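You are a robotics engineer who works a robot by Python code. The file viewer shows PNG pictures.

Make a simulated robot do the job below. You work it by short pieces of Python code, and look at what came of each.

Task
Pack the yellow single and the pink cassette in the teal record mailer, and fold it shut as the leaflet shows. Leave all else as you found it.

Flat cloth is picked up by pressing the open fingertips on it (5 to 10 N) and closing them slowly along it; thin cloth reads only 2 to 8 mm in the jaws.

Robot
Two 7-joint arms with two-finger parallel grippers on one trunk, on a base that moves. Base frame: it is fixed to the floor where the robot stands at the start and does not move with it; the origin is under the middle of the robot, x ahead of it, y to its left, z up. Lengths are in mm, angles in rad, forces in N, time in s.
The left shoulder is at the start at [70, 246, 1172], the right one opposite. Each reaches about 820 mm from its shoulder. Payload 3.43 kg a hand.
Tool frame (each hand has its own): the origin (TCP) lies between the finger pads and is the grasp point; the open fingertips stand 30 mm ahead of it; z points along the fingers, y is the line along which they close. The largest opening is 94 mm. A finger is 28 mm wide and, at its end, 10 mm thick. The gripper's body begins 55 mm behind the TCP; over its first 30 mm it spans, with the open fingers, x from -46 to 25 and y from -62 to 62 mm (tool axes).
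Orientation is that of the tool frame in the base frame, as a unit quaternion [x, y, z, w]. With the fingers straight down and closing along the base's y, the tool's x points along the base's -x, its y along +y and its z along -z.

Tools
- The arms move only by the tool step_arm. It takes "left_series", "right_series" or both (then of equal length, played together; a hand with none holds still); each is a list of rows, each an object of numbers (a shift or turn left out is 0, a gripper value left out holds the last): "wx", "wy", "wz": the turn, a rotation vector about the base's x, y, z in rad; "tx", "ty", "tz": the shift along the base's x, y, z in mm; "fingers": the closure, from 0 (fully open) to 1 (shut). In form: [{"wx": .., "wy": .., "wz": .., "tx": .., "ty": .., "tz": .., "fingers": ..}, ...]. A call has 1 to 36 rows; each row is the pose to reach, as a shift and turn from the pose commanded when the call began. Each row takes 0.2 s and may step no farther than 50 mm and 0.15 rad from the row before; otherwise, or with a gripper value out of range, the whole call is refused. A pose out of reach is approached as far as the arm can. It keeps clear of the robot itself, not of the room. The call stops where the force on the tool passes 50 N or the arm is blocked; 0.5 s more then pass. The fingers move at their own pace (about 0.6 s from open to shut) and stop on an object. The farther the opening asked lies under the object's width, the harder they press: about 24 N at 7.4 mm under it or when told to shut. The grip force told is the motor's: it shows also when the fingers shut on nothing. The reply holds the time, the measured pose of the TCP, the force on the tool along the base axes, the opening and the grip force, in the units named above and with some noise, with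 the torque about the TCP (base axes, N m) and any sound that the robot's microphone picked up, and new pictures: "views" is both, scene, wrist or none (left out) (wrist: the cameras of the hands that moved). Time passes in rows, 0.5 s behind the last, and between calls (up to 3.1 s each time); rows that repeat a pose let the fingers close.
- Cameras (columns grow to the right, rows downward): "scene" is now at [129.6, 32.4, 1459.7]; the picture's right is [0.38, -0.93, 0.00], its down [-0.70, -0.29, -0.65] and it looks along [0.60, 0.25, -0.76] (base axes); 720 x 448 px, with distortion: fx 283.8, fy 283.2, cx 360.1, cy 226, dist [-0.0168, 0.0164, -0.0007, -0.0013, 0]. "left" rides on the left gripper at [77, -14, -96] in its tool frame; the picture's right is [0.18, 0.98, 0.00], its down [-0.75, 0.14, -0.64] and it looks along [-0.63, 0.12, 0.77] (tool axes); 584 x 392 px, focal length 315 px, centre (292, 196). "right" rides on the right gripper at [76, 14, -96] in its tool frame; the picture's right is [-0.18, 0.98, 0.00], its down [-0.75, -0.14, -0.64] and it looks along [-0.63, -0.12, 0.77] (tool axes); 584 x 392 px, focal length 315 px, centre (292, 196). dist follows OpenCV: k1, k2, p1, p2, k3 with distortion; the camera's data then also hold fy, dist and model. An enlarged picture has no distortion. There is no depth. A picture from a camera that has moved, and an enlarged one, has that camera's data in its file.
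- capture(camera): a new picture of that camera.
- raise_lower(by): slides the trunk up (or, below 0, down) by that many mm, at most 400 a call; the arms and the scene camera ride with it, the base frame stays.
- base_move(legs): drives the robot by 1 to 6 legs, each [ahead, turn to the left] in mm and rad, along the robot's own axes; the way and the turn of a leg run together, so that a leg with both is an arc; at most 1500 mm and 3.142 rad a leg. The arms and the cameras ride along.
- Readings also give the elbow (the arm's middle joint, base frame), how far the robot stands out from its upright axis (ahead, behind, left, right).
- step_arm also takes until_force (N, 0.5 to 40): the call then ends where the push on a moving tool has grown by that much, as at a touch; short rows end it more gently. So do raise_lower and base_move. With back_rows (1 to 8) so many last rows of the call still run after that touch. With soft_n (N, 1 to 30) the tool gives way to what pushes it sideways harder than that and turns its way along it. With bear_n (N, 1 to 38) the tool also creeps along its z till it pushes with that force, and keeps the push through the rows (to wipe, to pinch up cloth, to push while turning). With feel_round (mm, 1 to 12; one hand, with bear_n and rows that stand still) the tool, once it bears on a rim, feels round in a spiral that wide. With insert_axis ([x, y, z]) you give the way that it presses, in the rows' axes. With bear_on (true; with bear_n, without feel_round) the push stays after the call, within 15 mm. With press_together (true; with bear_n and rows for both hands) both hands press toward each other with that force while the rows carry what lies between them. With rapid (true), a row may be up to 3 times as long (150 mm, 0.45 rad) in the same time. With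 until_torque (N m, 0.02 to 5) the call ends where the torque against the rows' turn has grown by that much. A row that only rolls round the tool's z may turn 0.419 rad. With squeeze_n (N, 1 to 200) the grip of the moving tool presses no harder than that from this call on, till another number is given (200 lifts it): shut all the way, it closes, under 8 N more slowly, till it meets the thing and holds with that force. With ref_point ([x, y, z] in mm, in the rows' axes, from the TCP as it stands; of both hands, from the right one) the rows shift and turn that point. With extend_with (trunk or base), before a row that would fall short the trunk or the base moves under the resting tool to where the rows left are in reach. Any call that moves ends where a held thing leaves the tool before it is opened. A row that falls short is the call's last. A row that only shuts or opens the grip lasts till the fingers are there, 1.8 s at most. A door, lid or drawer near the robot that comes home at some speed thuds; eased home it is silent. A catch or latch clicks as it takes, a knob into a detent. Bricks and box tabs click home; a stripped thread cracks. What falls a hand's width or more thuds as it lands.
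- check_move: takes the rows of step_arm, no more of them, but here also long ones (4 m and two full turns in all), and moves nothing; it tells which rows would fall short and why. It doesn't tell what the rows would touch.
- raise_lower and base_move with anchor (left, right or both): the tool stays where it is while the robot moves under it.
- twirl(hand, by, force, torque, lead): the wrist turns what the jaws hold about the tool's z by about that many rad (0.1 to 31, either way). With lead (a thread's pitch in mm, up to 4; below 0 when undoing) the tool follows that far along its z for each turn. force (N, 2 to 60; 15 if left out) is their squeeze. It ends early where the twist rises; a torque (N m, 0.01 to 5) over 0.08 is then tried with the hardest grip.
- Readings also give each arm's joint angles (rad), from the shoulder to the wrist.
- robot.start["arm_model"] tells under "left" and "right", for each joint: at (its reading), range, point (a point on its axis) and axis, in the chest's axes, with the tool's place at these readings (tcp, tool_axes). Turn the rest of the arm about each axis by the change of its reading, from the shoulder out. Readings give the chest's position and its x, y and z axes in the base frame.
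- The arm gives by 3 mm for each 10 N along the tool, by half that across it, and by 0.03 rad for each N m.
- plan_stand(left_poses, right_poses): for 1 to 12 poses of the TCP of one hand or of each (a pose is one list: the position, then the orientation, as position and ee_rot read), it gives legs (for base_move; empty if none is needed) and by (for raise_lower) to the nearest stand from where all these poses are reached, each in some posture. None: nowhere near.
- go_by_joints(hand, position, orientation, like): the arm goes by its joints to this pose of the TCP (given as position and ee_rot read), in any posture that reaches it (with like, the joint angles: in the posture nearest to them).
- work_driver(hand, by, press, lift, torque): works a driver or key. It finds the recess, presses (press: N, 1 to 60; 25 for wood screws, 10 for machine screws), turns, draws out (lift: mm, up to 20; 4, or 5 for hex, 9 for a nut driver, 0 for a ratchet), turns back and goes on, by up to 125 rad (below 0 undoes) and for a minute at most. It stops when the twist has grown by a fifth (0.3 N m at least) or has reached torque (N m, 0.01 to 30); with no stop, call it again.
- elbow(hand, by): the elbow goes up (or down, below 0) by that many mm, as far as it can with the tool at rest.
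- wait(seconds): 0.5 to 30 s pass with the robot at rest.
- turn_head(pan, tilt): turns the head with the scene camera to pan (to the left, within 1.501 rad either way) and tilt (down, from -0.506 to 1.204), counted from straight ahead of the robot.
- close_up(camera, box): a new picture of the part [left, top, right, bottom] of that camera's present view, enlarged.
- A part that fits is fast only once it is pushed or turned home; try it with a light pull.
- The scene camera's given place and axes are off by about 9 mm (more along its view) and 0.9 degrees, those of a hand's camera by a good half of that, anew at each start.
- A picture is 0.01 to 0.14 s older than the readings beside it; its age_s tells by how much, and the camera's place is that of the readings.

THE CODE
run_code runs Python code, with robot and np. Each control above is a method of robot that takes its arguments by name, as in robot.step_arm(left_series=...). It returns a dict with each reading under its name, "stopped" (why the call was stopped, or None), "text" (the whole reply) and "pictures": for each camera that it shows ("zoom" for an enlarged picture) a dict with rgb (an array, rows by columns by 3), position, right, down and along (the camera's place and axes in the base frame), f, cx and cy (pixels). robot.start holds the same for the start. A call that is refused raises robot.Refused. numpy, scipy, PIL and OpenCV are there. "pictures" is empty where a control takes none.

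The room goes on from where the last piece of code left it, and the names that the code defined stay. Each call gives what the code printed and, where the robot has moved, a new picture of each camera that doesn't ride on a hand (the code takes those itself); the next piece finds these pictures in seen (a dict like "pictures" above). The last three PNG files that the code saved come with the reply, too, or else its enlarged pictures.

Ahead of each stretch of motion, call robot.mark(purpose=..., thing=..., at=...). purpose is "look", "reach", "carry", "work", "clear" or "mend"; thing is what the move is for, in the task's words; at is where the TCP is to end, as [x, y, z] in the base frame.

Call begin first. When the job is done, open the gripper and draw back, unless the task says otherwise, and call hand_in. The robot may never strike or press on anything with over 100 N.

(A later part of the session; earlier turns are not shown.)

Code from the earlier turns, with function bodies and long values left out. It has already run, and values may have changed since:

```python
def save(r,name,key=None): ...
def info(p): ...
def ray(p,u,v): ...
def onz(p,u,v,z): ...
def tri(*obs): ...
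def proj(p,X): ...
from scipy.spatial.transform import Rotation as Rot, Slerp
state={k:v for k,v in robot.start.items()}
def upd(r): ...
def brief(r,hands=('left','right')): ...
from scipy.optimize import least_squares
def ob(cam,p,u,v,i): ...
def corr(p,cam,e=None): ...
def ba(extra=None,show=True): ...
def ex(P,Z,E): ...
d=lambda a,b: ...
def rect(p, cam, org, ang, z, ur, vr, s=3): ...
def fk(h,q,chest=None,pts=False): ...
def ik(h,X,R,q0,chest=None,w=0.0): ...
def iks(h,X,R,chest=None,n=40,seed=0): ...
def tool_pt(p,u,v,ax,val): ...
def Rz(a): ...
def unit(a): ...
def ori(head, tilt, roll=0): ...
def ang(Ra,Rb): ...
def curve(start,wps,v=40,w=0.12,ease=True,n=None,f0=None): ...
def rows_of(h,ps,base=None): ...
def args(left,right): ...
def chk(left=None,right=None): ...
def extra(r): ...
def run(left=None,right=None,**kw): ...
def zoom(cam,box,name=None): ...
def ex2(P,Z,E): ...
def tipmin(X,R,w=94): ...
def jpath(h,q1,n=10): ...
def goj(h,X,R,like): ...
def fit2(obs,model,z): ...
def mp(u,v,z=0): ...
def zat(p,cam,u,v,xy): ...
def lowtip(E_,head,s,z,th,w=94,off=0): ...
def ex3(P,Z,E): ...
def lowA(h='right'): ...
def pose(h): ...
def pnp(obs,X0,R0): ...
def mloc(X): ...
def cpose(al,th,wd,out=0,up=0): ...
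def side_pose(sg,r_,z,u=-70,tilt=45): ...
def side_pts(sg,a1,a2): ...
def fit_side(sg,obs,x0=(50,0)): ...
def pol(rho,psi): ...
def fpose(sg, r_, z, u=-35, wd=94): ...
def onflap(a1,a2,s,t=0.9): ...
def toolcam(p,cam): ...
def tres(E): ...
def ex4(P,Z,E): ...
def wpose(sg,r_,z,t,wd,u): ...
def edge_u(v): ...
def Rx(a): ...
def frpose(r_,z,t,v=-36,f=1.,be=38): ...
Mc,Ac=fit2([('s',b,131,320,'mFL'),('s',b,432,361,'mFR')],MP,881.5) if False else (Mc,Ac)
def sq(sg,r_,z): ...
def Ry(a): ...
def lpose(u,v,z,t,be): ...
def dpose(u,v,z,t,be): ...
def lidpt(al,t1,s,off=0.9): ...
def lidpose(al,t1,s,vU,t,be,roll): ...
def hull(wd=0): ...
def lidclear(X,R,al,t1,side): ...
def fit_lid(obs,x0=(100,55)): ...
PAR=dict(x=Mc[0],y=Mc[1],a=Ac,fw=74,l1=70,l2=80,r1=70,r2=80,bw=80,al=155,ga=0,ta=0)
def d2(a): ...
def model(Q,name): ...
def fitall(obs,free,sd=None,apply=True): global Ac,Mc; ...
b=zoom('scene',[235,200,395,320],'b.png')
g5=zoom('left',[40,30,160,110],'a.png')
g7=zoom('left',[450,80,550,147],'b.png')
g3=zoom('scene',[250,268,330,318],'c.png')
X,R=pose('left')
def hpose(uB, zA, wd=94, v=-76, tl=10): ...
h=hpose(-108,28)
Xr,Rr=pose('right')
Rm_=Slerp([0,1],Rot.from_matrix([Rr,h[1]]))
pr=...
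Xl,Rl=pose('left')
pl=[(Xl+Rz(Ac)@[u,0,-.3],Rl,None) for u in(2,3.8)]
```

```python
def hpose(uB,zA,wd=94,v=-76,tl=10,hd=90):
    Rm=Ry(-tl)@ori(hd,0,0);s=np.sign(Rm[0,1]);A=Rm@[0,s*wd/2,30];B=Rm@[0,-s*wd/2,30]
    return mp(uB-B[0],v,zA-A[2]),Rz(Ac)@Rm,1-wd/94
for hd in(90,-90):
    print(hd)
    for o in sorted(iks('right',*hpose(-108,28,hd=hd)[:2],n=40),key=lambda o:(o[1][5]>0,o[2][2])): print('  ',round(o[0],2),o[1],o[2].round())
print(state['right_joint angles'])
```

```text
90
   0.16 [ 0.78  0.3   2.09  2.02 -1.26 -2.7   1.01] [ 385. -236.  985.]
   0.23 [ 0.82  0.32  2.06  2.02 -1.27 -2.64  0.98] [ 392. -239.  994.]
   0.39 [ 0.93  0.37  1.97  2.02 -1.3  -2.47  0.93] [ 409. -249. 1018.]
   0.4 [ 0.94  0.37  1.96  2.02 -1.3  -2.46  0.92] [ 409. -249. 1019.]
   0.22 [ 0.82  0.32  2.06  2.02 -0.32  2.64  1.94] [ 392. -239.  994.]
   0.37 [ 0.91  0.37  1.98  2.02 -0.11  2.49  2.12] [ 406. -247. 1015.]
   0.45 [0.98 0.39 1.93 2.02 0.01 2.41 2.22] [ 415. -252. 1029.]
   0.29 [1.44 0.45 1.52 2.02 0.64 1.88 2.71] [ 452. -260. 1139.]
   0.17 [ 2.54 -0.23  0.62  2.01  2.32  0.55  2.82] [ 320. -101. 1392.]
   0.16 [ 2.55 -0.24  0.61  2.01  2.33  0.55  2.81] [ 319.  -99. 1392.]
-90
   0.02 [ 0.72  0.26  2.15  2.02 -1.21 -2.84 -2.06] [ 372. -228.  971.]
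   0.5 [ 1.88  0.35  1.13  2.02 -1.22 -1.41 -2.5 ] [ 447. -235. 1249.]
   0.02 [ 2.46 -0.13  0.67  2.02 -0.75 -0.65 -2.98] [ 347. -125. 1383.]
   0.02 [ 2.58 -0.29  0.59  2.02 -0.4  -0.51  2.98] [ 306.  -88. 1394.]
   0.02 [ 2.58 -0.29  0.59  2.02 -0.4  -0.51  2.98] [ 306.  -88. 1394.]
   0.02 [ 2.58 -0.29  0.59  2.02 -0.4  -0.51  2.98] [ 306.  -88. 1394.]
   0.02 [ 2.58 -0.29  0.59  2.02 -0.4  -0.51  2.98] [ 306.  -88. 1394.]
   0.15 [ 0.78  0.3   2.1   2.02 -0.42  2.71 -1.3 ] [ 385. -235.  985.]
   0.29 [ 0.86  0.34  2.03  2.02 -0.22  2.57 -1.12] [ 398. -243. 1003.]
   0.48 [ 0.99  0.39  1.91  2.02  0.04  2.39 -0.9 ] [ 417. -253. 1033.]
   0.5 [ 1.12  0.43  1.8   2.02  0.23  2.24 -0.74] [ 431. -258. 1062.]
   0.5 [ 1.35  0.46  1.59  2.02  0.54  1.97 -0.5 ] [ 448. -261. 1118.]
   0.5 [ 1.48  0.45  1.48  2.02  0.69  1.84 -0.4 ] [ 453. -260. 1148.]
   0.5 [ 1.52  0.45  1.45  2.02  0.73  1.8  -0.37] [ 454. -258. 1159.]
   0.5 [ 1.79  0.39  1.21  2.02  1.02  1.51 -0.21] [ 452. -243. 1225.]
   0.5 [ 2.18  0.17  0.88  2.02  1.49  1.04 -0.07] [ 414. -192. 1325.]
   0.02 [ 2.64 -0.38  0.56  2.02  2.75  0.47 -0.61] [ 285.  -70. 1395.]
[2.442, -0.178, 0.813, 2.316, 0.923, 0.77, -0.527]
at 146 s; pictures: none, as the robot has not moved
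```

```python
def hpose(uB,zA,wd=94,v=-75,tl=10,hd=-90):
    Rm=Ry(-tl)@ori(hd,0,0);s=np.sign(Rm[0,1]);A=Rm@[0,s*wd/2,30];B=Rm@[0,-s*wd/2,30]
    return mp(uB-B[0],v,zA-A[2]),Rz(Ac)@Rm,1-wd/94
h=hpose(-108,28)
Xr,Rr=pose('right');Rm_=Slerp([0,1],Rot.from_matrix([Rr,h[1]]))
pr=[(Xr,Rr,1.)]+curve((Xr,Rr),[(Xr+Rz(Ac)@[-6,-8,32],Rm_(.15).as_matrix(),1.),(hpose(-112,60,v=-82)[0]+[-18,0,0],Rm_(.78).as_matrix(),.35),hpose(-109.5,48),hpose(-109,33)],v=20,w=.14,f0=1.)
Xl,Rl=pose('left');piv=Xl+Rl@[14,0,30];pl=[]
for k in range(1,9):
    s=(1-np.cos(np.pi*k/8))/2;Rk=Rot.from_rotvec(-Rl[:,1]*np.sign(Rl[0,1])*np.radians(22*s)).as_matrix()@Rl
    pl.append((piv+Rz(Ac)@[min(3.8,1.9*k),0,-.8]-Rk@[14,0,30],Rk,None))
print(pl[-1][1][:,2],len(pr),[round(tipmin(p[0],p[1],94*(1-p[2]))-881.5) for p in pr])
def hull2(wd=0): return np.r_[hull(wd),[[x,y,z] for x in(-62,-40) for y in(-18,18) for z in(-65,-125)]]
def gap(a,b,wa=0,wb=0): return round(np.linalg.norm((a[0]+hull2(wa)@a[1].T)[:,None]-(b[0]+hull2(wb)@b[1].T)[None],axis=2).min())
print([gap(pl[min(i,7)],p,0,94*(1-p[2])) for i,p in enumerate(pr)])
if chk(left=pl,right=pr):
    robot.mark(purpose='reach',thing='lid and front wall of the mailer',at=pr[-1][0].round().tolist());r=run(left=pl,right=pr)
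X,R=pose('right');print([mloc(X+R@[0,y,30]) for y in(-47,47)])
a=save(robot.capture(camera='left'),'a.png');b=zoom('scene',[235,200,395,320],'b.png');c=save(robot.capture(camera='right'),'c.png')
```

```text
[ 0.   -0.38 -0.93] 15 [-2, 6, 22, 31, 35, 37, 39, 40, 41, 41, 41, 38, 32, 23, 15]
[88, 95, 105, 116, 126, 127, 123, 115, 110, 89, 71, 53, 41, 36, 38]
CHECK: every row is in reach
t 149.9 stopped None
left [500.6, 235.6, 943.6] [0.695, 0.693, -0.135, 0.135] F [0.0, -0.6, 3.5] T [-0.05, 0.01, 0.02] w 0.0 g 19.2 
   q [1.248, 0.827, 1.81, 1.752, -0.993, -1.634, -0.428] elb [223.1, 495.5, 1114.0]
right [442.0, 74.7, 937.8] [0.687, 0.722, 0.061, 0.058] F [-0.5, 0.0, 0.2] T [-0.01, 0.01, -0.03] w 93.9 g 0.1 
   q [2.248, 0.126, 0.845, 2.019, 1.599, 0.977, -0.086] elb [401.2, -183.8, 1341.7]
  >> left joints allow a turn about the tool's z of: [2.793, -4.887]
  >> right joints allow a turn about the tool's z of: [3.142, -2.793]
[array([-109.1 ,  -75.78,   18.73]), array([-16.43, -75.88,  34.49])]
at 150 s; pictures: scene, a.png, b.png, c.png
```

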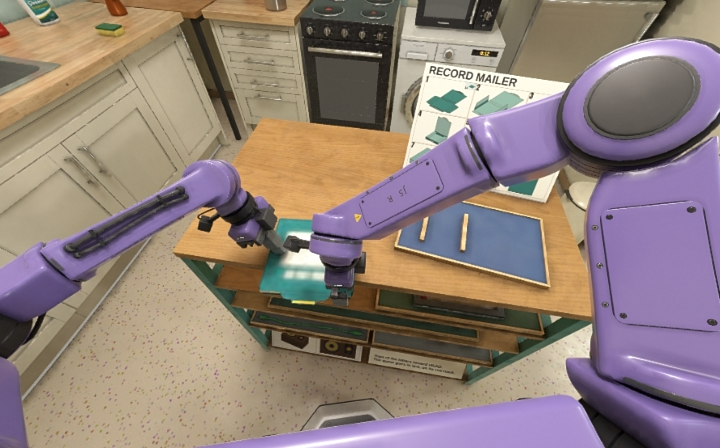

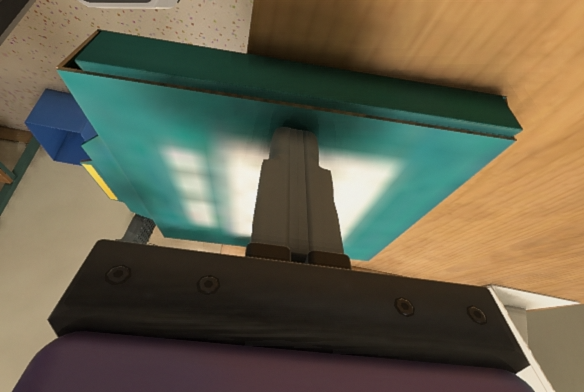

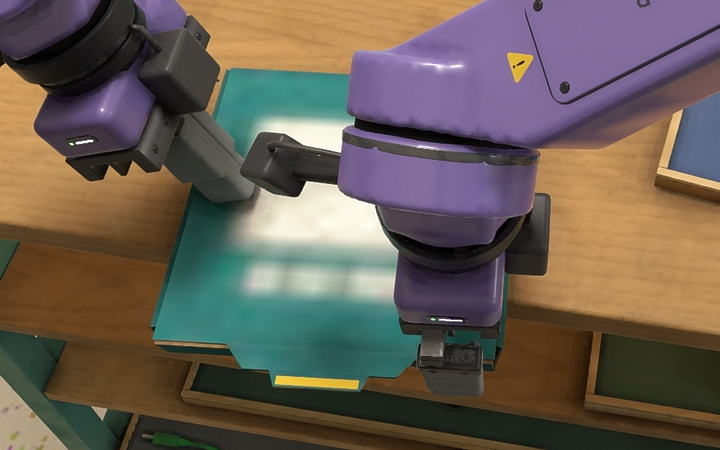

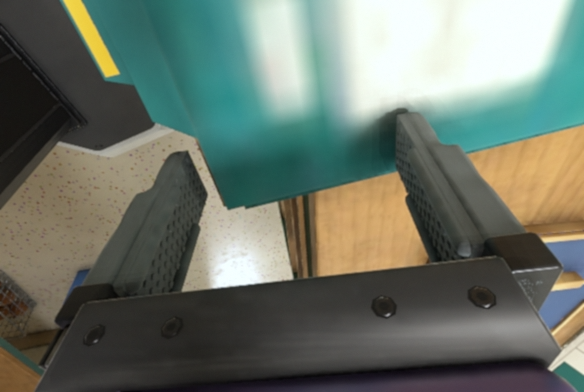

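```python
fitall([('s',b,152,340,('D',196.3,96.5,.9)),('s',b,172,352,('F',0,95.7,.9)),('s',b,273,387,('D',219.3,24,.9)),('s',b,362,391,('D',219.3,-24,.9)),('s',b,229,69,('D',0,96.5,.9)),
 ('l',a,56,71,('D',196.3,96.5,.9)),('l',a,99,30,('F',0,96.5,.9)),('l',a,521,130,('L',0,95)),('l',a,515,139,('D',0,96.5,.9)),('l',a,506,97,('B',96.5,96.5,-1.8)),('r',c,227,209,('D',196.3,-96.5,.9)),('r',c,105,80,('D',219.3,-24,.9))],
 ['x','y','a','fw','l1','bw','al'])
print('lid front u',mloc(model(PAR,('D',196.3,0,0))))
X,R=pose('right');print([mloc(X+R@[0,y,30]) for y in(-47,47)]);uB=mloc(X+R@[0,-47,30])[0];vB=mloc(X)[1]
pr=[hpose(uB,z,v=vB) for z in(31,28,25.5,23.5)]
for k in(1,2,3,4):
    s=k/4;wd=94-9.5*s;pr.append(hpose(uB+11.3*s,23.5,wd=wd,v=vB))
pr+=[pr[-1]]*2
robot.mark(purpose='work',thing='lid and front wall of the mailer',at=pr[-1][0].round().tolist());r=run(right=pr)
X,R=pose('right');w_=state['right_width'];print([mloc(X+R@[0,y*w_/2,30]) for y in(-1,1)],r['left_wrist_force'])
a=save(robot.capture(camera='left'),'a.png');b=zoom('scene',[235,200,395,320],'b.png');c=save(robot.capture(camera='right'),'c.png')
```

```text
{'x': 509.1, 'y': 152.3, 'a': 2.5, 'fw': 68.5, 'l1': 85.0, 'bw': 98.7, 'al': 180.4} res mm [ 1.5 -0.3 -0.6 -1.7  0.3 -0.5 -1.1  0.3  2.3  0.7 -1.  -1.5 -1.  -1.5 -0.1 -0.1 -0.6 -0.1 -0.  -2.3  1.1  1.4  1.   1. ]
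lid front u [-104.1     0.     25.72]
[array([-111.9 ,  -75.7 ,   18.73]), array([-19.23, -75.13,  34.49])]
t 152.0 stopped None
right [446.5, 73.6, 931.5] [0.689, 0.718, 0.068, 0.067] F [-4.1, -1.1, 8.3] T [0.01, -0.33, 0.01] w 84.0 g 0.1 
   q [2.238, 0.108, 0.829, 2.007, 1.569, 0.962, -0.047] elb [403.6, -180.7, 1340.3]
  >> right joints allow a turn about the tool's z of: [3.142, -2.793]
[array([-101.37,  -76.09,   11.91]), array([-18.9 , -76.26,  27.87])] [1.7, 1.4, 2.4]
at 152 s; pictures: scene, a.png, b.png, c.png
```

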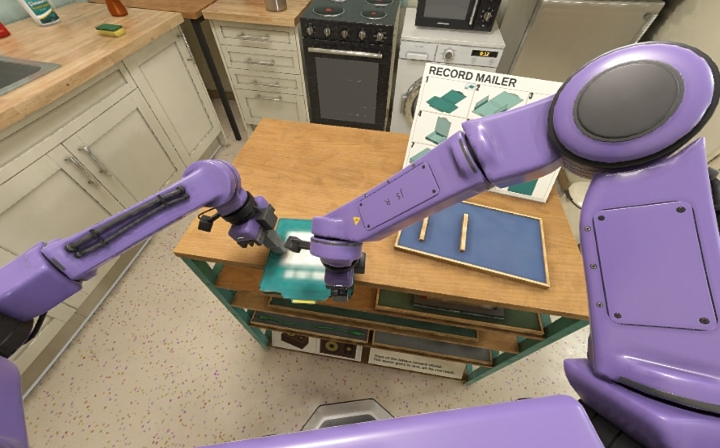

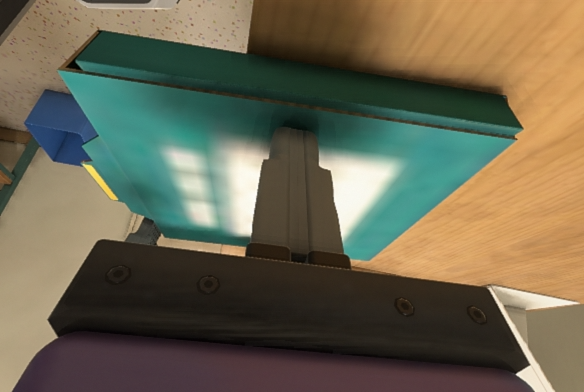

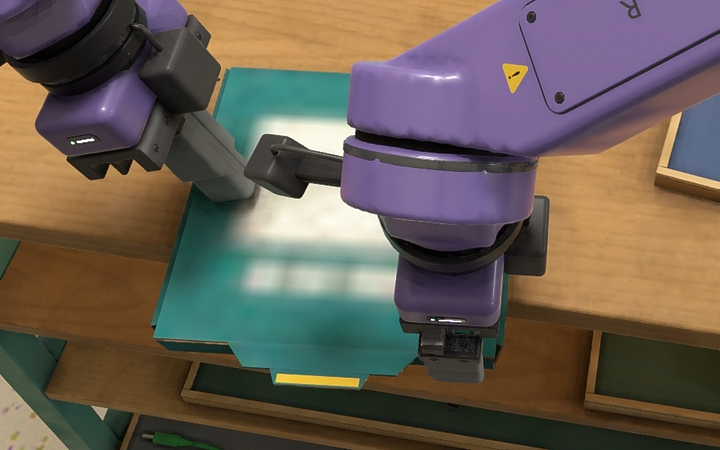

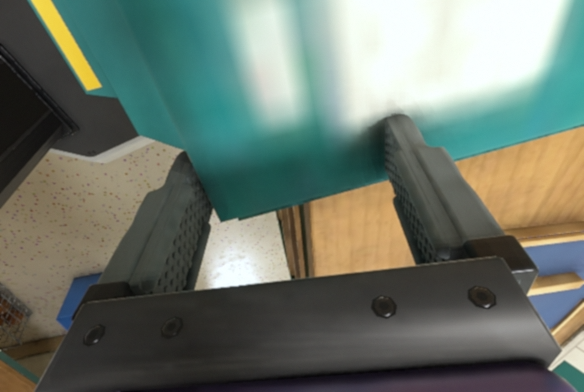

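```python
Xr,Rr=pose('right');M0,A0_=Mc.copy(),Ac;M1=M0+[26,2,0];A1=-2.5
loc=Rz(-A0_)@(Xr-M0);pr=[(Xr-[0,0,.8],Rr,None)]*3
for s in (1-np.cos(np.linspace(0,np.pi,9)[1:]))/2:
    an=A0_+(A1-A0_)*s;pr.append((M0+(M1-M0)*s+Rz(an)@loc-[0,0,1.2],Rz(an-A0_)@Rr,None))
pr+=[(pr[-1][0]-[0,0,z],pr[-1][1],None) for z in(1.5,3,4)]
Mc,Ac=M1,A1;UC=-102.5
def tpose(o,d_,t,be,v=0):
    Rm=ori(0,t,0)@Rx(be);return mp(*(np.array([UC-o,v,27.4-d_])-Rm@[-14,10,30])),Rz(Ac)@Rm
print(tpose(0,0,28,32)[1][:,2])
Xl,Rl=pose('left');T0_=tpose(19,-22,28,32);Rm_=Slerp([0,1],Rot.from_matrix([Rl,T0_[1]]))
pl=curve((Xl,Rl),[(Xl+[-5,12,22],Rm_(.08).as_matrix()),(T0_[0]+[5,65,22],Rm_(.7).as_matrix()),T0_],v=20,w=.125)
print(len(pl),len(pr),[round(tipmin(p[0],p[1],0)-881.5) for p in pl],[gap(p,pr[min(i,len(pr)-1)],0,84) for i,p in enumerate(pl)])
chk(left=pl,right=pr)
q=np.array(state['left_joint angles'])
for x in[(19,-22,28,32),(7,17,28,32),(3,21,55,48),(1.5,10,75,58),(0,19,15,25)]:
    q,e,el=ik('left',*tpose(*x),q);print(x,round(e,3),q,el.round(),gap(tpose(*x),pr[-1],0,84))
```

```text
[ 0.37 -0.55 -0.75]
14 14 [35, 48, 52, 54, 55, 56, 57, 57, 58, 57, 53, 45, 39, 36] [45, 50, 51, 49, 48, 49, 41, 40, 42, 40, 31, 24, 11, 5]
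CHECK: every row is in reach
(19, -22, 28, 32) 0.0 [ 1.1   1.22  1.73  2.45 -1.69 -0.92  1.09] [ 116.  540. 1122.] 5
(7, 17, 28, 32) 0.0 [ 1.03  1.16  1.69  2.36 -1.79 -0.85  1.04] [ 125.  534. 1105.] 9
(3, 21, 55, 48) 0.0 [ 1.56  1.18  0.84  2.24 -2.01  0.18  0.31] [ 131.  541. 1153.] 46
(1.5, 10, 75, 58) 0.0 [ 1.54  1.08  0.75  2.07 -2.43  0.68  0.18] [ 157.  532. 1148.] 70
(0, 19, 15, 25) 0.0 [ 1.72  0.94  1.11  2.25 -1.48 -0.87  1.22] [ 200.  514. 1191.] 15
at 152 s; pictures: scene
```

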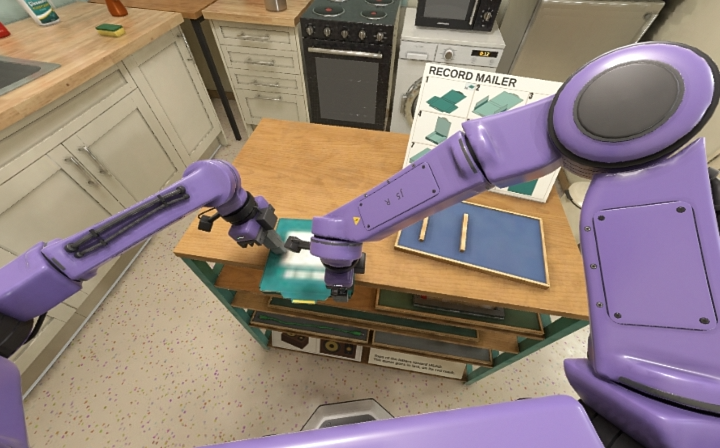

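```python
def hull3(sg,wd=0):
    g=np.linspace(0,1,4)
    def box(a,b): return [[a[0]+(b[0]-a[0])*i,a[1]+(b[1]-a[1])*j,a[2]+(b[2]-a[2])*k] for i in g for j in g for k in g]
    W=max(46,wd/2+16)
    return np.array(box((-46,-W,-55),(25,W,-80))+box((-38,-52,-85),(32,52,-120))+box((-64,-18,-65),(-40,18,-125))+box((55,-14*sg-20,-76),(100,-14*sg+20,-125))
      +[[56*np.cos(a),56*np.sin(a),z] for a in np.linspace(0,6.28,17)[:-1] for z in(-140,-165,-190,-215,-240)]+box((-15.5,-wd/2-16,30),(15.5,-wd/2,-50))+box((-15.5,wd/2,30),(15.5,wd/2+16,-50)),float)
def gap(a,b,wa=0,wb=0): return round(np.linalg.norm((a[0]+hull3(1,wa)@a[1].T)[:,None]-(b[0]+hull3(-1,wb)@b[1].T)[None],axis=2).min())
VU=5
T0_=tpose(19,-22,30,42,VU);Rm_=Slerp([0,1],Rot.from_matrix([Rl,T0_[1]]))
pl=curve((Xl,Rl),[(Xl+[-5,14,24],Rm_(.08).as_matrix()),(T0_[0]+[5,60,26],Rm_(.7).as_matrix()),T0_],v=20,w=.125)
print([round(tipmin(p[0],p[1],0)-881.5) for p in pl],[gap(p,pr[min(i,len(pr)-1)],0,84) for i,p in enumerate(pl)])
for x in[(7,17,30,42),(3,21,55,50),(1.5,10,75,58),(0,19,20,40)]: print(x,gap(tpose(*x,VU),pr[-1],0,84))
seq=curve(T0_,[tpose(*x,VU) for x in[(19,0,30,42),(7,17,30,42),(3,21,55,50),(1.5,10,75,58),(10,22,50,50),(0,19,20,40)]],n=21,ease=False)
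if chk(left=pl+seq,right=pr) :
    robot.mark(purpose='reach',thing='tab of the mailer',at=T0_[0].round().tolist());r=run(left=pl,right=pr)
a=save(robot.capture(camera='left'),'a.png');b=zoom('scene',[245,195,405,315],'b.png');c=save(robot.capture(camera='right'),'c.png')
```

```text
[35, 48, 53, 55, 56, 58, 59, 59, 60, 59, 55, 46, 39, 35] [40, 50, 52, 52, 51, 50, 53, 58, 62, 63, 61, 50, 41, 39]
(7, 17, 30, 42) 35
(3, 21, 55, 50) 50
(1.5, 10, 75, 58) 52
(0, 19, 20, 40) 22
CHECK: every row is in reach
t 156.0 stopped None
left [387.0, 177.4, 947.3] [0.112, 0.9, -0.352, 0.233] F [-1.6, 0.0, 0.3] T [0.0, -0.03, -0.05] w 0.0 g 18.5 
   q [1.007, 1.302, 1.763, 2.388, -1.436, -0.7, 0.635] elb [91.5, 545.6, 1123.8]
right [466.5, 82.3, 929.0] [0.718, 0.688, 0.071, 0.075] F [-3.6, -2.4, 18.1] T [-0.03, -0.78, 0.0] w 85.1 g 0.8 
   q [2.208, 0.084, 0.822, 1.92, 1.587, 0.993, -0.033] elb [403.3, -169.3, 1332.2]
  >> left joints allow a turn about the tool's z of: [3.665, -2.269]
  >> right joints allow a turn about the tool's z of: [3.142, -2.967]
at 156 s; pictures: scene, a.png, b.png, c.png
```

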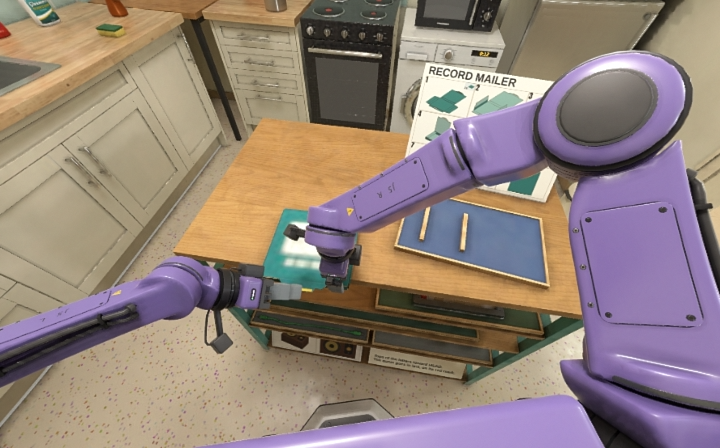

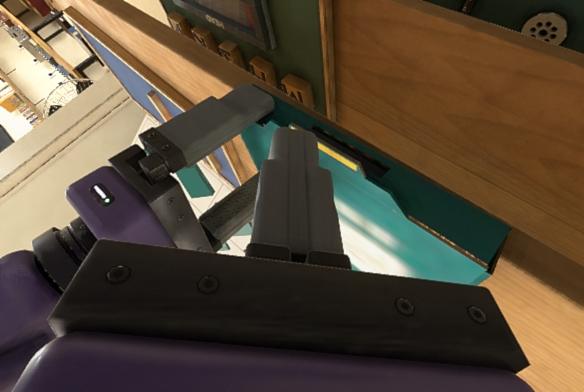

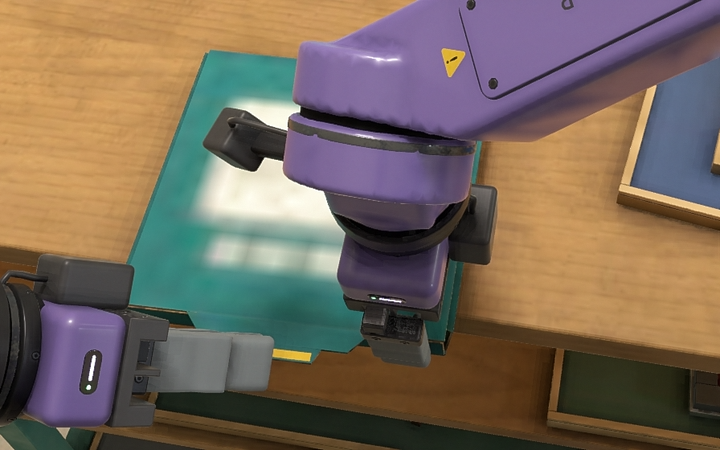

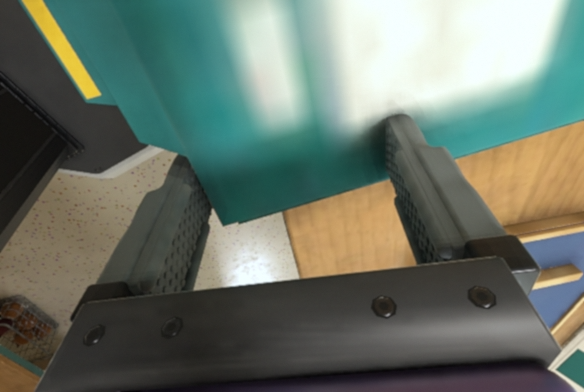

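```python
g1=zoom('left',[265,100,425,230],'a.png');g2=zoom('left',[400,195,530,300],'b.png');g3=zoom('scene',[280,265,360,315],'c.png')
```

```text
at 156 s; pictures: a.png, b.png, c.png
```

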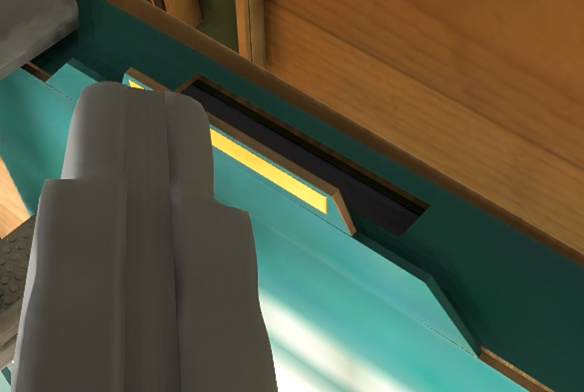

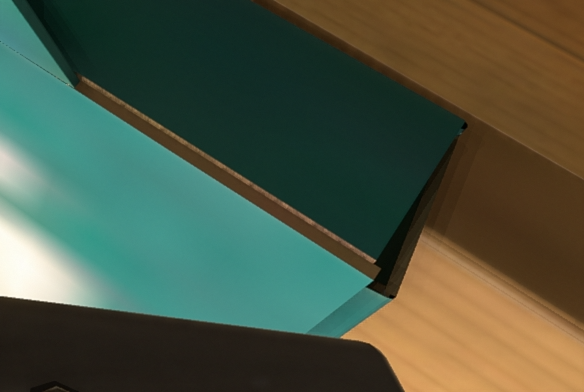

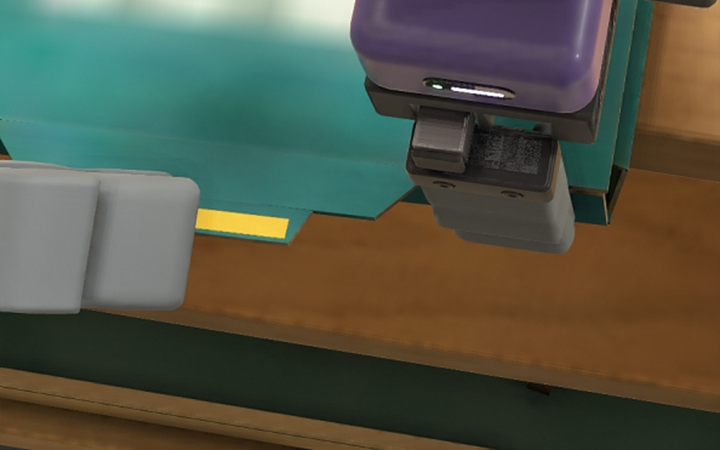

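```python
PAR.update(x=Mc[0],y=Mc[1],a=Ac,bw=93,fw=82,l1=85,r1=82)
obsL=[('l',g1,331,198,('D',219.3,24,.9)),('l',g1,124,76,('D',219.3,-24,.9)),('l',g1,426,281,('D',210.3,43,.9)),('l',g1,478,357,('D',196.3,54,.9)),('l',g1,431,206,('F',5,30,.9)),('l',g1,400,236,('F',15.5,30,.9)),('l',g1,196,75,('F',5,-30,.9)),
 ('l',g2,368,288,('D',196.3,96.5,.9)),('l',g2,463,126,('F',0,95.7,.9)),('l',g2,376,260,('F',26.3,95.7,.9)),('l',g2,391,294,('L',0,-95))]
obsS=[('s',g3,289,244,('D',219.3,-24,.9)),('s',g3,376,217,('D',210.3,-43,.9)),('s',g3,607,192,('D',196.3,-96.5,.9)),('s',g3,607,224,('F',0,-95.7,.9)),('s',g3,627,168,('R',0,-95)),('s',b,209,50,('D',0,96.5,.9))]
obsR=[('r',c,222,225,('D',196.3,-96.5,.9)),('r',c,86,102,('D',219.3,-24,.9)),('r',c,136,143,('D',210.3,-43,.9))]
fr=['x','y','a','fw','l1','r1','bw','al']
fitall(obsL+obsS+obsR,fr)
def Hc(Q=None): return mloc(model(Q or PAR,('D',196.3,0,0)))
print('hinge',Hc(),'edge',edge_u(0))
keep=dict(PAR)
for o in(obsL,obsS+obsR):
    fitall(o,['x','y','a','al'],sd=dict(a=1,al=1));h_=model(PAR,('D',196.3,0,0));PAR.update(keep);Mc=np.array([PAR['x'],PAR['y'],881.5]);Ac=PAR['a'];print(mloc(h_))
X,R=pose('left');print('U',mloc(X+R@[-14,10,30]));print('U px scene',proj(corr(g3,'s'),[X+R@[-14,10,30],X+R@[-14,-10,30],X+R@[14,-10,30]]),'left',proj(corr(g1,'l'),[X+R@[14,10,30],X+R@[14,-10,30]]))
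```

```text
{'x': 534.4, 'y': 155.9, 'a': -1.2, 'fw': 82.1, 'l1': 83.4, 'r1': 80.7, 'bw': 95.5, 'al': 180.2} res mm [ 0.5 -0.3  0.2 -0.8  0.5  0.2 -0.1 -0.3  0.6  0.1  0.5  0.6  0.8 -0.4  1.2 -1.1  0.8 -0.6  0.3  0.2  0.4 -0.9 -0.3 -0.8 -0.4 -0.4 -0.3 -1.   0.1
 -1.  -0.   0.2  1.6  0.8 -0.   1.7 -0.3  1.1  0.9  0.6]
hinge [-102.53   -0.     26.71] edge -66.85993775268324
{'x': 534.9, 'y': 155.3, 'a': -1.4, 'al': 180.0} res mm [ 0.1  0.2 -0.1 -0.3 -0.   0.6 -0.6  0.1  0.4  0.2  0.3  0.7  0.6 -0.2  0.4 -0.7  0.1 -0.5 -0.3  0.3 -0.2 -0.8]
[-101.96   -0.29   27.2 ]
{'x': 534.1, 'y': 156.4, 'a': -1.0, 'al': 180.7} res mm [-0.3  0.2 -0.4  0.5 -0.5 -0.2 -0.2 -1.1 -0.3  0.2  0.7  1.1 -0.1  0.7 -0.   0.4  1.  -0.2]
[-102.78    0.2    25.03]
U [-122.37    4.77   47.9 ]
U px scene [[158.46 175.53]
 [206.41 188.24]
 [186.49 314.4 ]] left [[210.29  87.03]
 [ 80.98  64.13]]
at 156 s; pictures: none, as the robot has not moved
```

```python
UC=-102.3
def Uod():
    X,R=pose('left');u=mloc(X+R@[-14,10,30]);return np.array([UC-u[0],27.4-u[2],u[1]])
W=[(19.5,-5),(19.3,1),(17,9),(12,15),(6.5,18.5)]
pl=curve(pose('left'),[tpose(o,d_,30,42,VU) for o,d_ in W],v=5.5)
robot.mark(purpose='work',thing='tongue of the mailer tab',at=pl[-1][0].round().tolist());r=run(left=pl+[pl[-1]]*2)
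print('U',Uod(),r['right_wrist_force'])
g1=zoom('left',[265,90,445,230],'a.png');g3=zoom('scene',[280,265,360,315],'b.png');c=zoom('right',[40,0,250,200],'c.png')
```

```text
t 158.7 stopped None
left [398.8, 177.0, 908.8] [0.102, 0.899, -0.35, 0.241] F [-3.3, -0.6, 4.8] T [-0.11, -0.07, -0.06] w 0.0 g 18.5 
   q [0.963, 1.237, 1.7, 2.297, -1.539, -0.613, 0.599] elb [104.3, 539.8, 1106.2]
  >> left joints allow a turn about the tool's z of: [3.491, -2.269]
U [ 7.33 17.71  5.31] [-1.3, 0.2, 16.7]
at 159 s; pictures: scene, a.png, b.png, c.png
```

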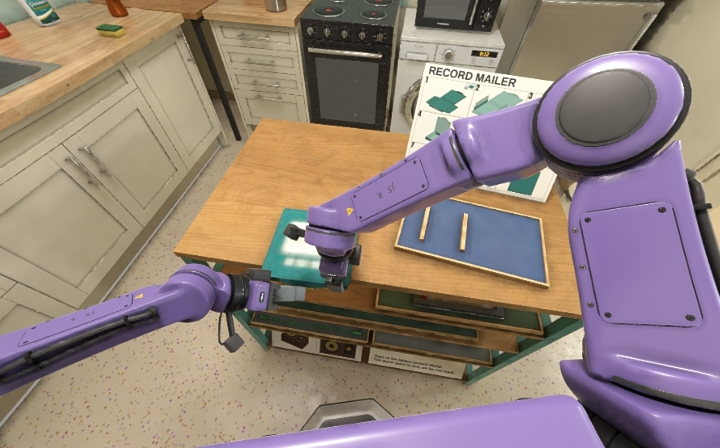

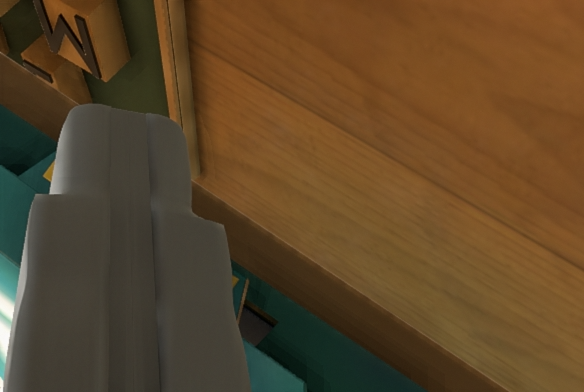

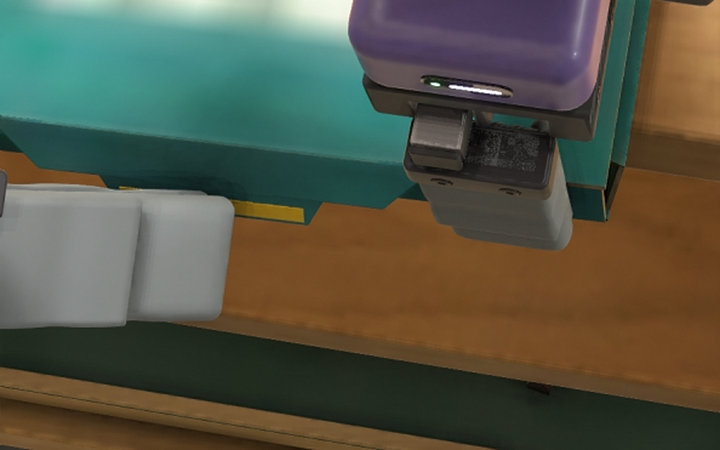

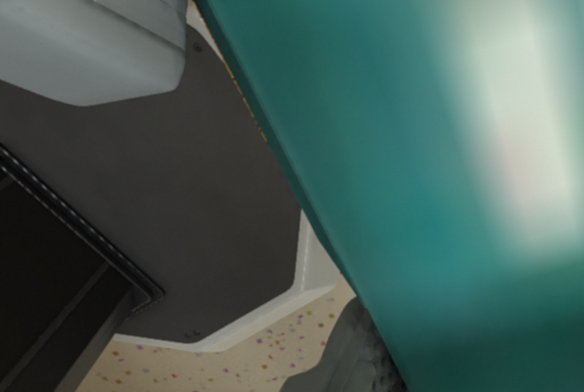

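```python
PAR.update(ga=50,ta=40)
fitall([('s',g3,383,208,('D',210.3,-43,.9)),('s',g3,308,224,('D',219.3,-24,.9)),('s',g3,37,167,('D',210.3,43,.9)),('s',g3,603,189,('D',196.3,-96.5,.9)),('s',g3,604,222,('F',0,-95.7,.9)),
 ('l',g1,246,279,('D',219.3,24,.9)),('l',g1,305,381,('D',210.3,43,.9)),('l',g1,281,322,('F',5,30,.9)),('r',c,265,141,('D',218.8,-23,.9))],['x','y','ga','ta','bw'],sd=dict(x=1.5,y=1.5,bw=2))
def od(nm): p=mloc(model(PAR,nm));return np.array([UC-p[0],27.4-p[2]])
print('hinge',od(('D',196.3,0,0)),'knee',od(('D',210.3,0,0)),'tip',od(('D',219.3,0,.9)),'U',Uod())
```

```text
{'x': 533.9, 'y': 156.7, 'ga': 68.9, 'ta': 8.5, 'bw': 95.3} res mm [-0.   0.3  0.1 -0.2  0.5  0.2 -0.2 -0.1 -0.  -0.3  0.2 -0.  -0.1  0.3 -0.2  0.1 -0.1  0.1]
hinge [0.11 0.68] knee [ 5.11 13.76] tip [ 7.93 22.35] U [ 6.83 17.71  4.51]
at 159 s; pictures: none, as the robot has not moved
```

```python
def face(T,t,be,ab,k=3.5):
    # T: tongue tip (mid plane), ab: the tongue's own angle; the ramp face passes through its outer edge
    P_=np.array(T)+.9*np.array([np.sin(np.radians(ab)),-np.cos(np.radians(ab))]);U=P_+k*np.array([-np.sin(np.radians(t)),np.cos(np.radians(t))])
    return tpose(U[0],U[1],t,be,VU)
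W=[tpose(9,22.5,30,42,VU),face((8,22.5),31,42,78),face((4.5,22.3),40,45,90),face((3.6,20.3),52,49,110),face((3.6,16.8),62,53,130)]
pl=curve(pose('left'),W,v=4.5,w=.075)
print(len(pl))
if chk(left=pl): r=run(left=pl+[pl[-1]]*2)
print('U',Uod(),r['right_wrist_force'])
g1=zoom('left',[245,90,465,260],'a.png');g3=zoom('scene',[280,265,360,315],'b.png');c=zoom('right',[40,0,250,200],'c.png')
```

```text
12
CHECK: every row is in reach
t 161.6 stopped None
left [401.9, 184.6, 887.0] [0.238, 0.767, -0.386, 0.454] F [-4.1, -0.3, -6.0] T [0.12, 0.12, -0.13] w 0.0 g 18.8 
   q [0.26, 1.197, 2.192, 2.162, -0.674, -0.326, -1.112] elb [53.5, 525.7, 1052.7]
  >> left joints allow a turn about the tool's z of: [2.269, -5.585]
U [ 0.51 22.29  6.87] [0.5, -0.5, 17.1]
at 162 s; pictures: scene, a.png, b.png, c.png
```

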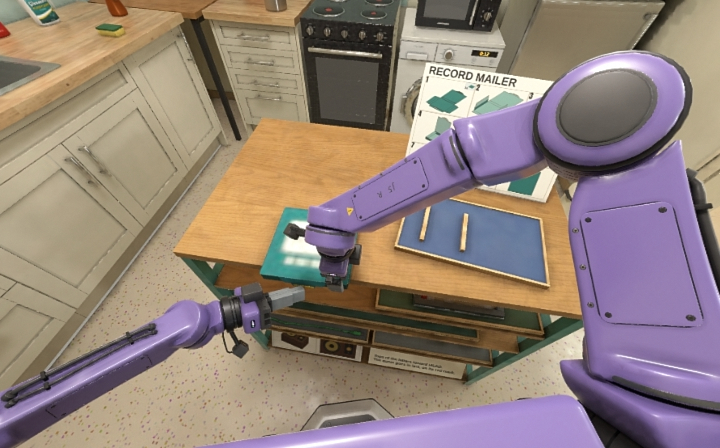

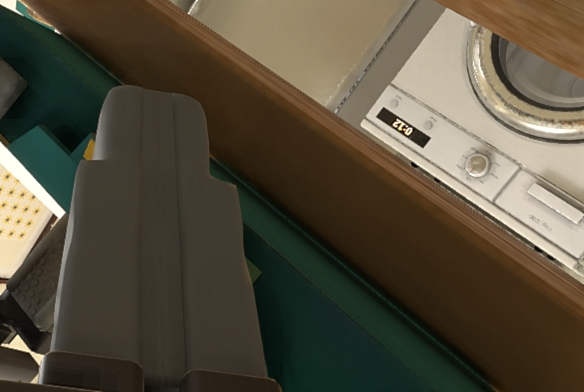

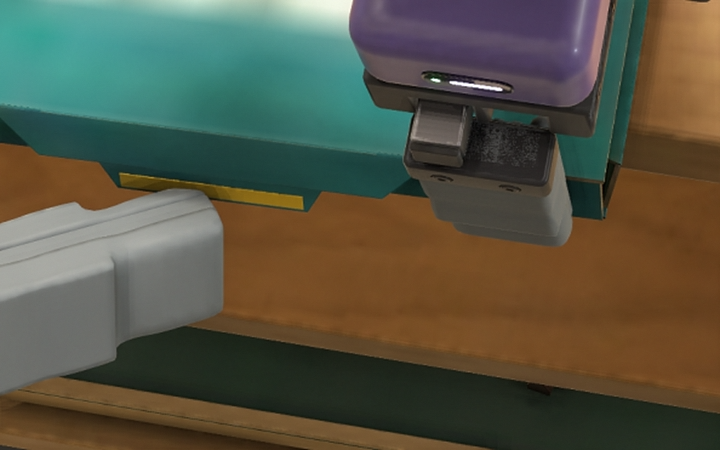

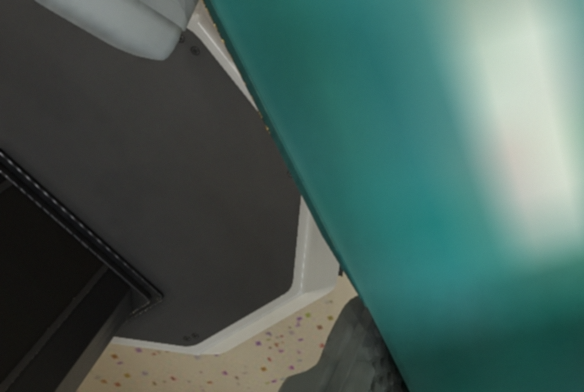

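```python
a=save(robot.capture(camera='left'),'a.png');b=zoom('scene',[245,195,405,315],'b.png');g2=zoom('left',[400,200,584,360],'c.png')
for nm in[('D',196.3,96.5,.9),('D',0,96.5,.9),('F',0,95.7,.9),('D',196.3,-96.5,.9)]:
    print(nm,proj(corr(b,'s'),model(PAR,nm)),proj(corr(a,'l'),model(PAR,nm)),proj(corr(g3,'s'),model(PAR,nm)))
```

```text
('D', 196.3, 96.5, 0.9) [[116.38 302.25]] [[417.87 359.59]] [[-178.49   96.89]]
('D', 0, 96.5, 0.9) [[210.29  51.43]] [[482.03 294.43]] [[  46.49 -504.  ]]
('F', 0, 95.7, 0.9) [[132.59 317.34]] [[470.82 303.64]] [[-139.65  133.03]]
('D', 196.3, -96.5, 0.9) [[442.87 341.26]] [[198.69 121.19]] [[603.69 190.34]]
at 162 s; pictures: a.png, b.png, c.png
```

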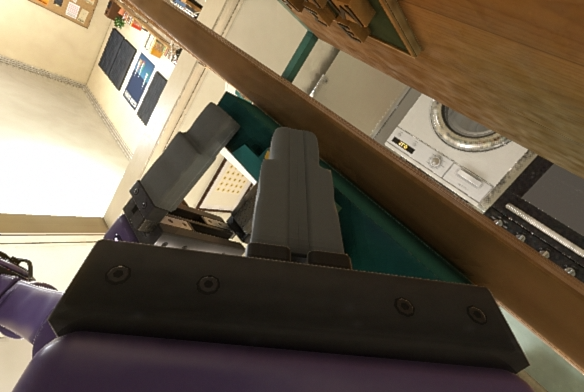

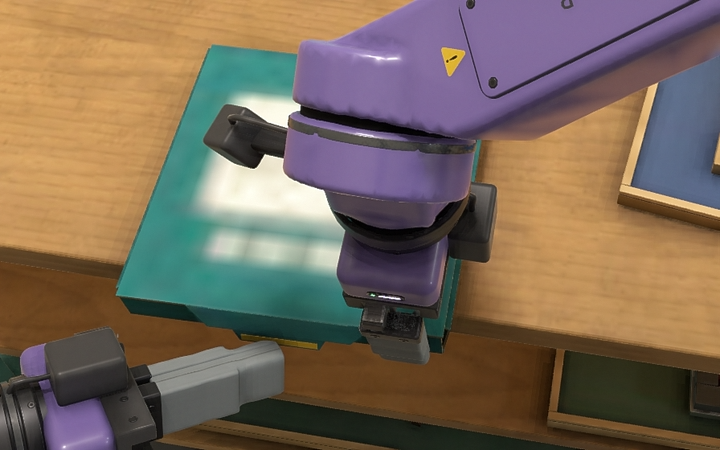

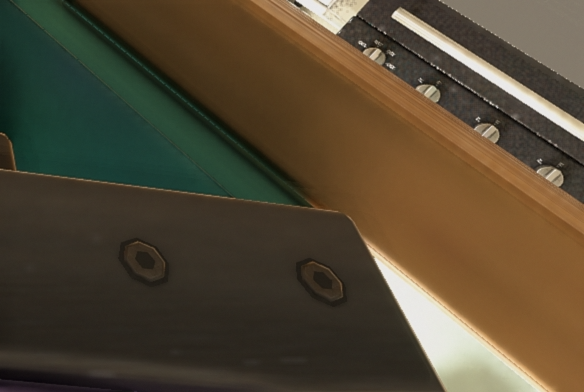

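```python
PAR.update(ga=60,ta=30)
fitall([('s',g3,384,197,('D',210.3,-43,.9)),('s',g3,307,212,('D',219.3,-24,.9)),('s',g3,39,153,('D',210.3,43,.9)),('s',g3,113,186,('D',219.3,24,.9)),('s',g3,602,183,('D',196.3,-96.5,.9)),('s',g3,604,219,('F',0,-95.7,.9)),('s',g3,5,105,('D',196.3,54,.9)),
 ('s',b,116,296,('D',196.3,96.5,.9)),('s',b,211,45,('D',0,96.5,.9)),('s',b,132,311,('F',0,95.7,.9)),
 ('l',g1,40,124,('D',210.3,-43,.9)),('l',g1,91,134,('D',219.3,-24,.9)),('r',c,268,130,('D',218.8,-23,.9))],['x','y','a','ga','ta','bw','al'],sd=dict(x=4,y=3,bw=3,a=1,al=1))
UC=Hc()[0]
print(UC,'hinge',od(('D',196.3,0,0)),'knee',od(('D',210.3,0,0)),'tip',od(('D',219.3,0,0)),'U',Uod())
```

```text
{'x': 536.5, 'y': 157.1, 'a': -1.7, 'ga': 71.0, 'ta': -1.6, 'bw': 93.3, 'al': 180.2} res mm [-0.5  0.  -0.1  0.5  0.2  0.1  1.1  0.9 -0.4 -0.9 -0.6 -1.  -3.5 -0.8  0.6 -0.3  1.1  1.3  0.3  0.7 -0.1 -0.4 -0.4 -0.8  1.3  0.5]
-101.44183134314726 hinge [0.   0.73] knee [ 4.51 13.99] tip [ 7.63 22.42] U [ 4.02 22.29  5.63]
at 162 s; pictures: none, as the robot has not moved
```

```python
Xr,Rr=pose('right');Xl,Rl=pose('left');eu=Rz(Ac)@[1,0,0]
pr=[(Xr-[0,0,z],Rr,None) for z in(1.5,3)]
pl=[(Xl+eu*x+[0,0,z],Rl,None) for x,z in[(0,0),(0,0),(1.5,0),(3.5,0),(5.5,0),(7,.3),(7,.3),(7,.3)]]
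r=run(left=pl,right=pr)
print('U',Uod())
g1=zoom('left',[205,85,425,255],'a.png');g3=zoom('scene',[280,265,360,315],'b.png');b=zoom('scene',[245,195,405,315],'c.png')
```

```text
t 163.3 stopped None
left [410.1, 184.2, 886.4] [0.238, 0.768, -0.386, 0.453] F [-3.7, 2.7, -7.0] T [0.18, 0.18, -0.05] w 0.0 g 18.5 
   q [0.302, 1.183, 2.164, 2.143, -0.695, -0.328, -1.08] elb [59.7, 524.8, 1056.3]
right [469.5, 83.7, 929.2] [0.721, 0.684, 0.078, 0.079] F [1.4, -1.8, 22.9] T [-0.02, -1.15, -0.24] w 85.9 g 3.1 
   q [2.211, 0.075, 0.819, 1.92, 1.569, 0.984, -0.005] elb [403.9, -169.0, 1331.2]
  >> left joints allow a turn about the tool's z of: [2.269, -5.585]
  >> right joints allow a turn about the tool's z of: [2.967, -2.967]
U [-3.59 22.81  5.64]
at 163 s; pictures: scene, a.png, b.png, c.png
```

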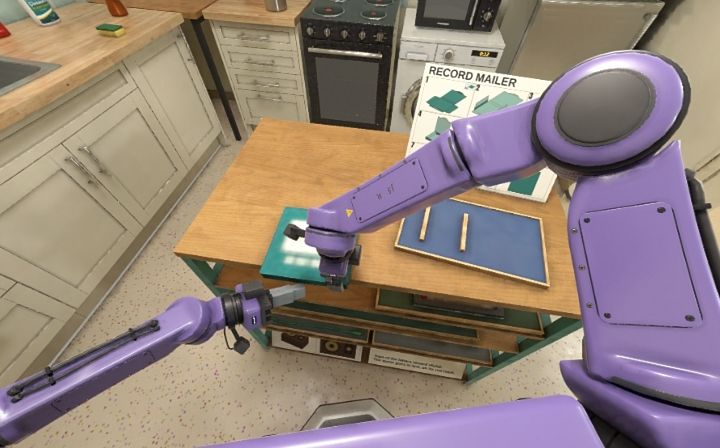

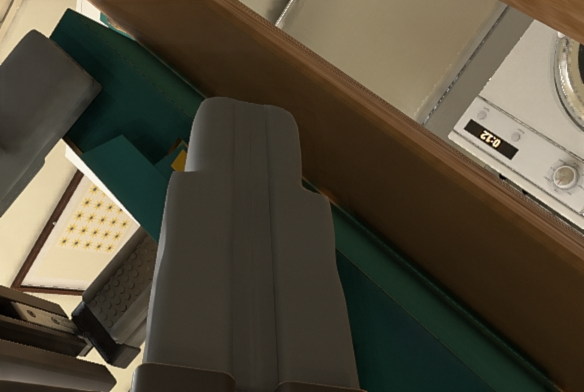

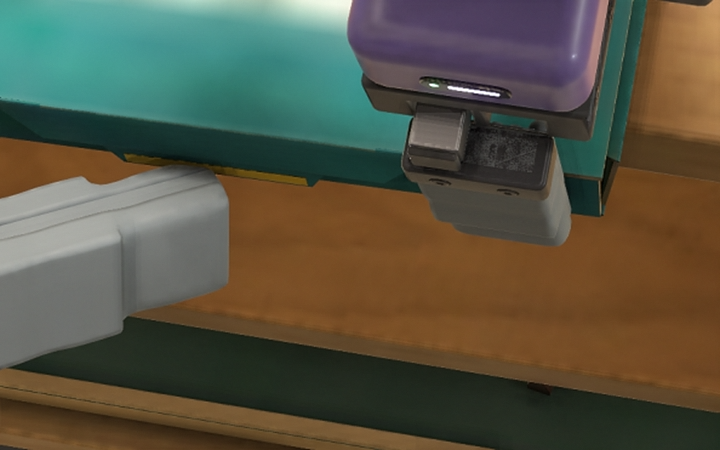

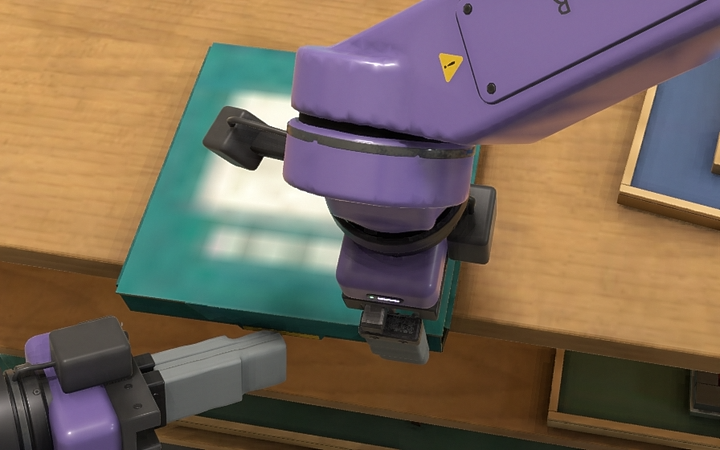

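```python
g4=zoom('left',[215,95,295,185],'a.png');g5=zoom('scene',[282,270,332,300],'b.png')
```

```text
at 163 s; pictures: a.png, b.png
```

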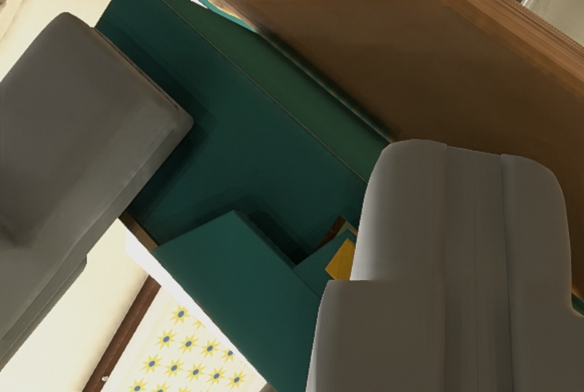

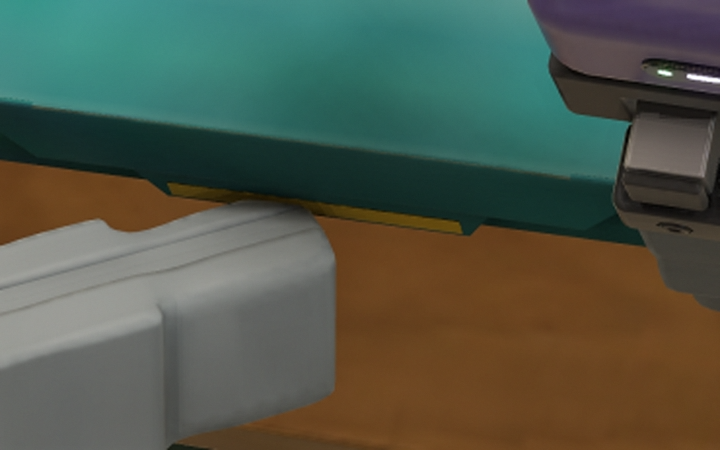

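```python
PAR.update(ga=80,ta=10)
fitall([('s',g5,592,231,('D',210.3,-43,.9)),('s',g5,468,236,('D',219.3,-24,.9)),('s',g5,490,219,('D',210.3,-27.5,.9)),('s',g5,163,195,('D',219.3,24,.9)),('s',g3,601,180,('D',196.3,-96.5,.9)),('s',g3,602,216,('F',0,-95.7,.9)),
 ('s',b,116,292,('D',196.3,96.5,.9)),('s',b,213,43,('D',0,96.5,.9)),('s',b,132,309,('F',0,95.7,.9)),
 ('l',g4,235,210,('D',210.3,-43,.9)),('l',g4,345,223,('D',219.3,-24,.9)),('l',g4,292,268,('D',210.3,-27.5,.9)),('l',g4,155,246,('D',196.3,-54,.9))],['x','y','a','ga','ta','bw','al'],sd=dict(x=4,y=3,bw=3,a=1,al=1))
UC=Hc()[0]
print(UC,'hinge',od(('D',196.3,0,0)),'knee',od(('D',210.3,0,0)),'tip',od(('D',219.3,0,0)),'U',Uod())
# angles from the left camera alone, with a free offset
def tabonly(obs,cam):
    def f(x):
        Q=dict(PAR);Q.update(ga=x[0],ta=x[1])
        return np.r_[np.concatenate([(proj(corr(p,cam),model(Q,nm)+x[2:])[0]-[u,v])/p['f']*np.linalg.norm(model(Q,nm)-p['position'])/.3 for p,u,v,nm in obs]),x[2:]/2]
    s=least_squares(f,[PAR['ga'],PAR['ta'],0,0,0]);print(cam,s.x,s.fun.round(1))
tabonly([(g4,235,210,('D',210.3,-43,.9)),(g4,345,223,('D',219.3,-24,.9)),(g4,292,268,('D',210.3,-27.5,.9)),(g4,155,246,('D',196.3,-54,.9))],'l')
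tabonly([(g5,592,231,('D',210.3,-43,.9)),(g5,468,236,('D',219.3,-24,.9)),(g5,490,219,('D',210.3,-27.5,.9)),(g5,163,195,('D',219.3,24,.9)),(g3,601,180,('D',196.3,-96.5,.9))],'s')
```

```text
{'x': 537.1, 'y': 156.9, 'a': -2.0, 'ga': 84.0, 'ta': 9.2, 'bw': 93.0, 'al': 179.9} res mm [-1.2 -0.2  0.3  0.2 -0.8 -0.4  0.8  0.3 -0.6 -1.1 -0.5 -0.5  0.4  0.1  1.   1.7  0.4  0.6 -0.3 -0.7  0.3 -0.4  0.2 -0.5  0.   1. ]
-101.2910524626593 hinge [ 0.  -0.2] knee [ 1.47 13.72] tip [ 0.97 22.71] U [-2.81 22.81  5.16]
l [87.17  3.8   1.47 -2.05  0.97] [-0.5 -2.2  0.2 -0.8  1.2 -1.4 -0.8  4.4  0.7 -1.   0.5]
s [88.19  5.78 -2.6  -0.88  3.31] [-2.7 -0.2  1.9  0.6 -1.6 -0.9  2.7  0.8 -0.3 -0.2 -1.3 -0.4  1.7]
at 163 s; pictures: none, as the robot has not moved
```

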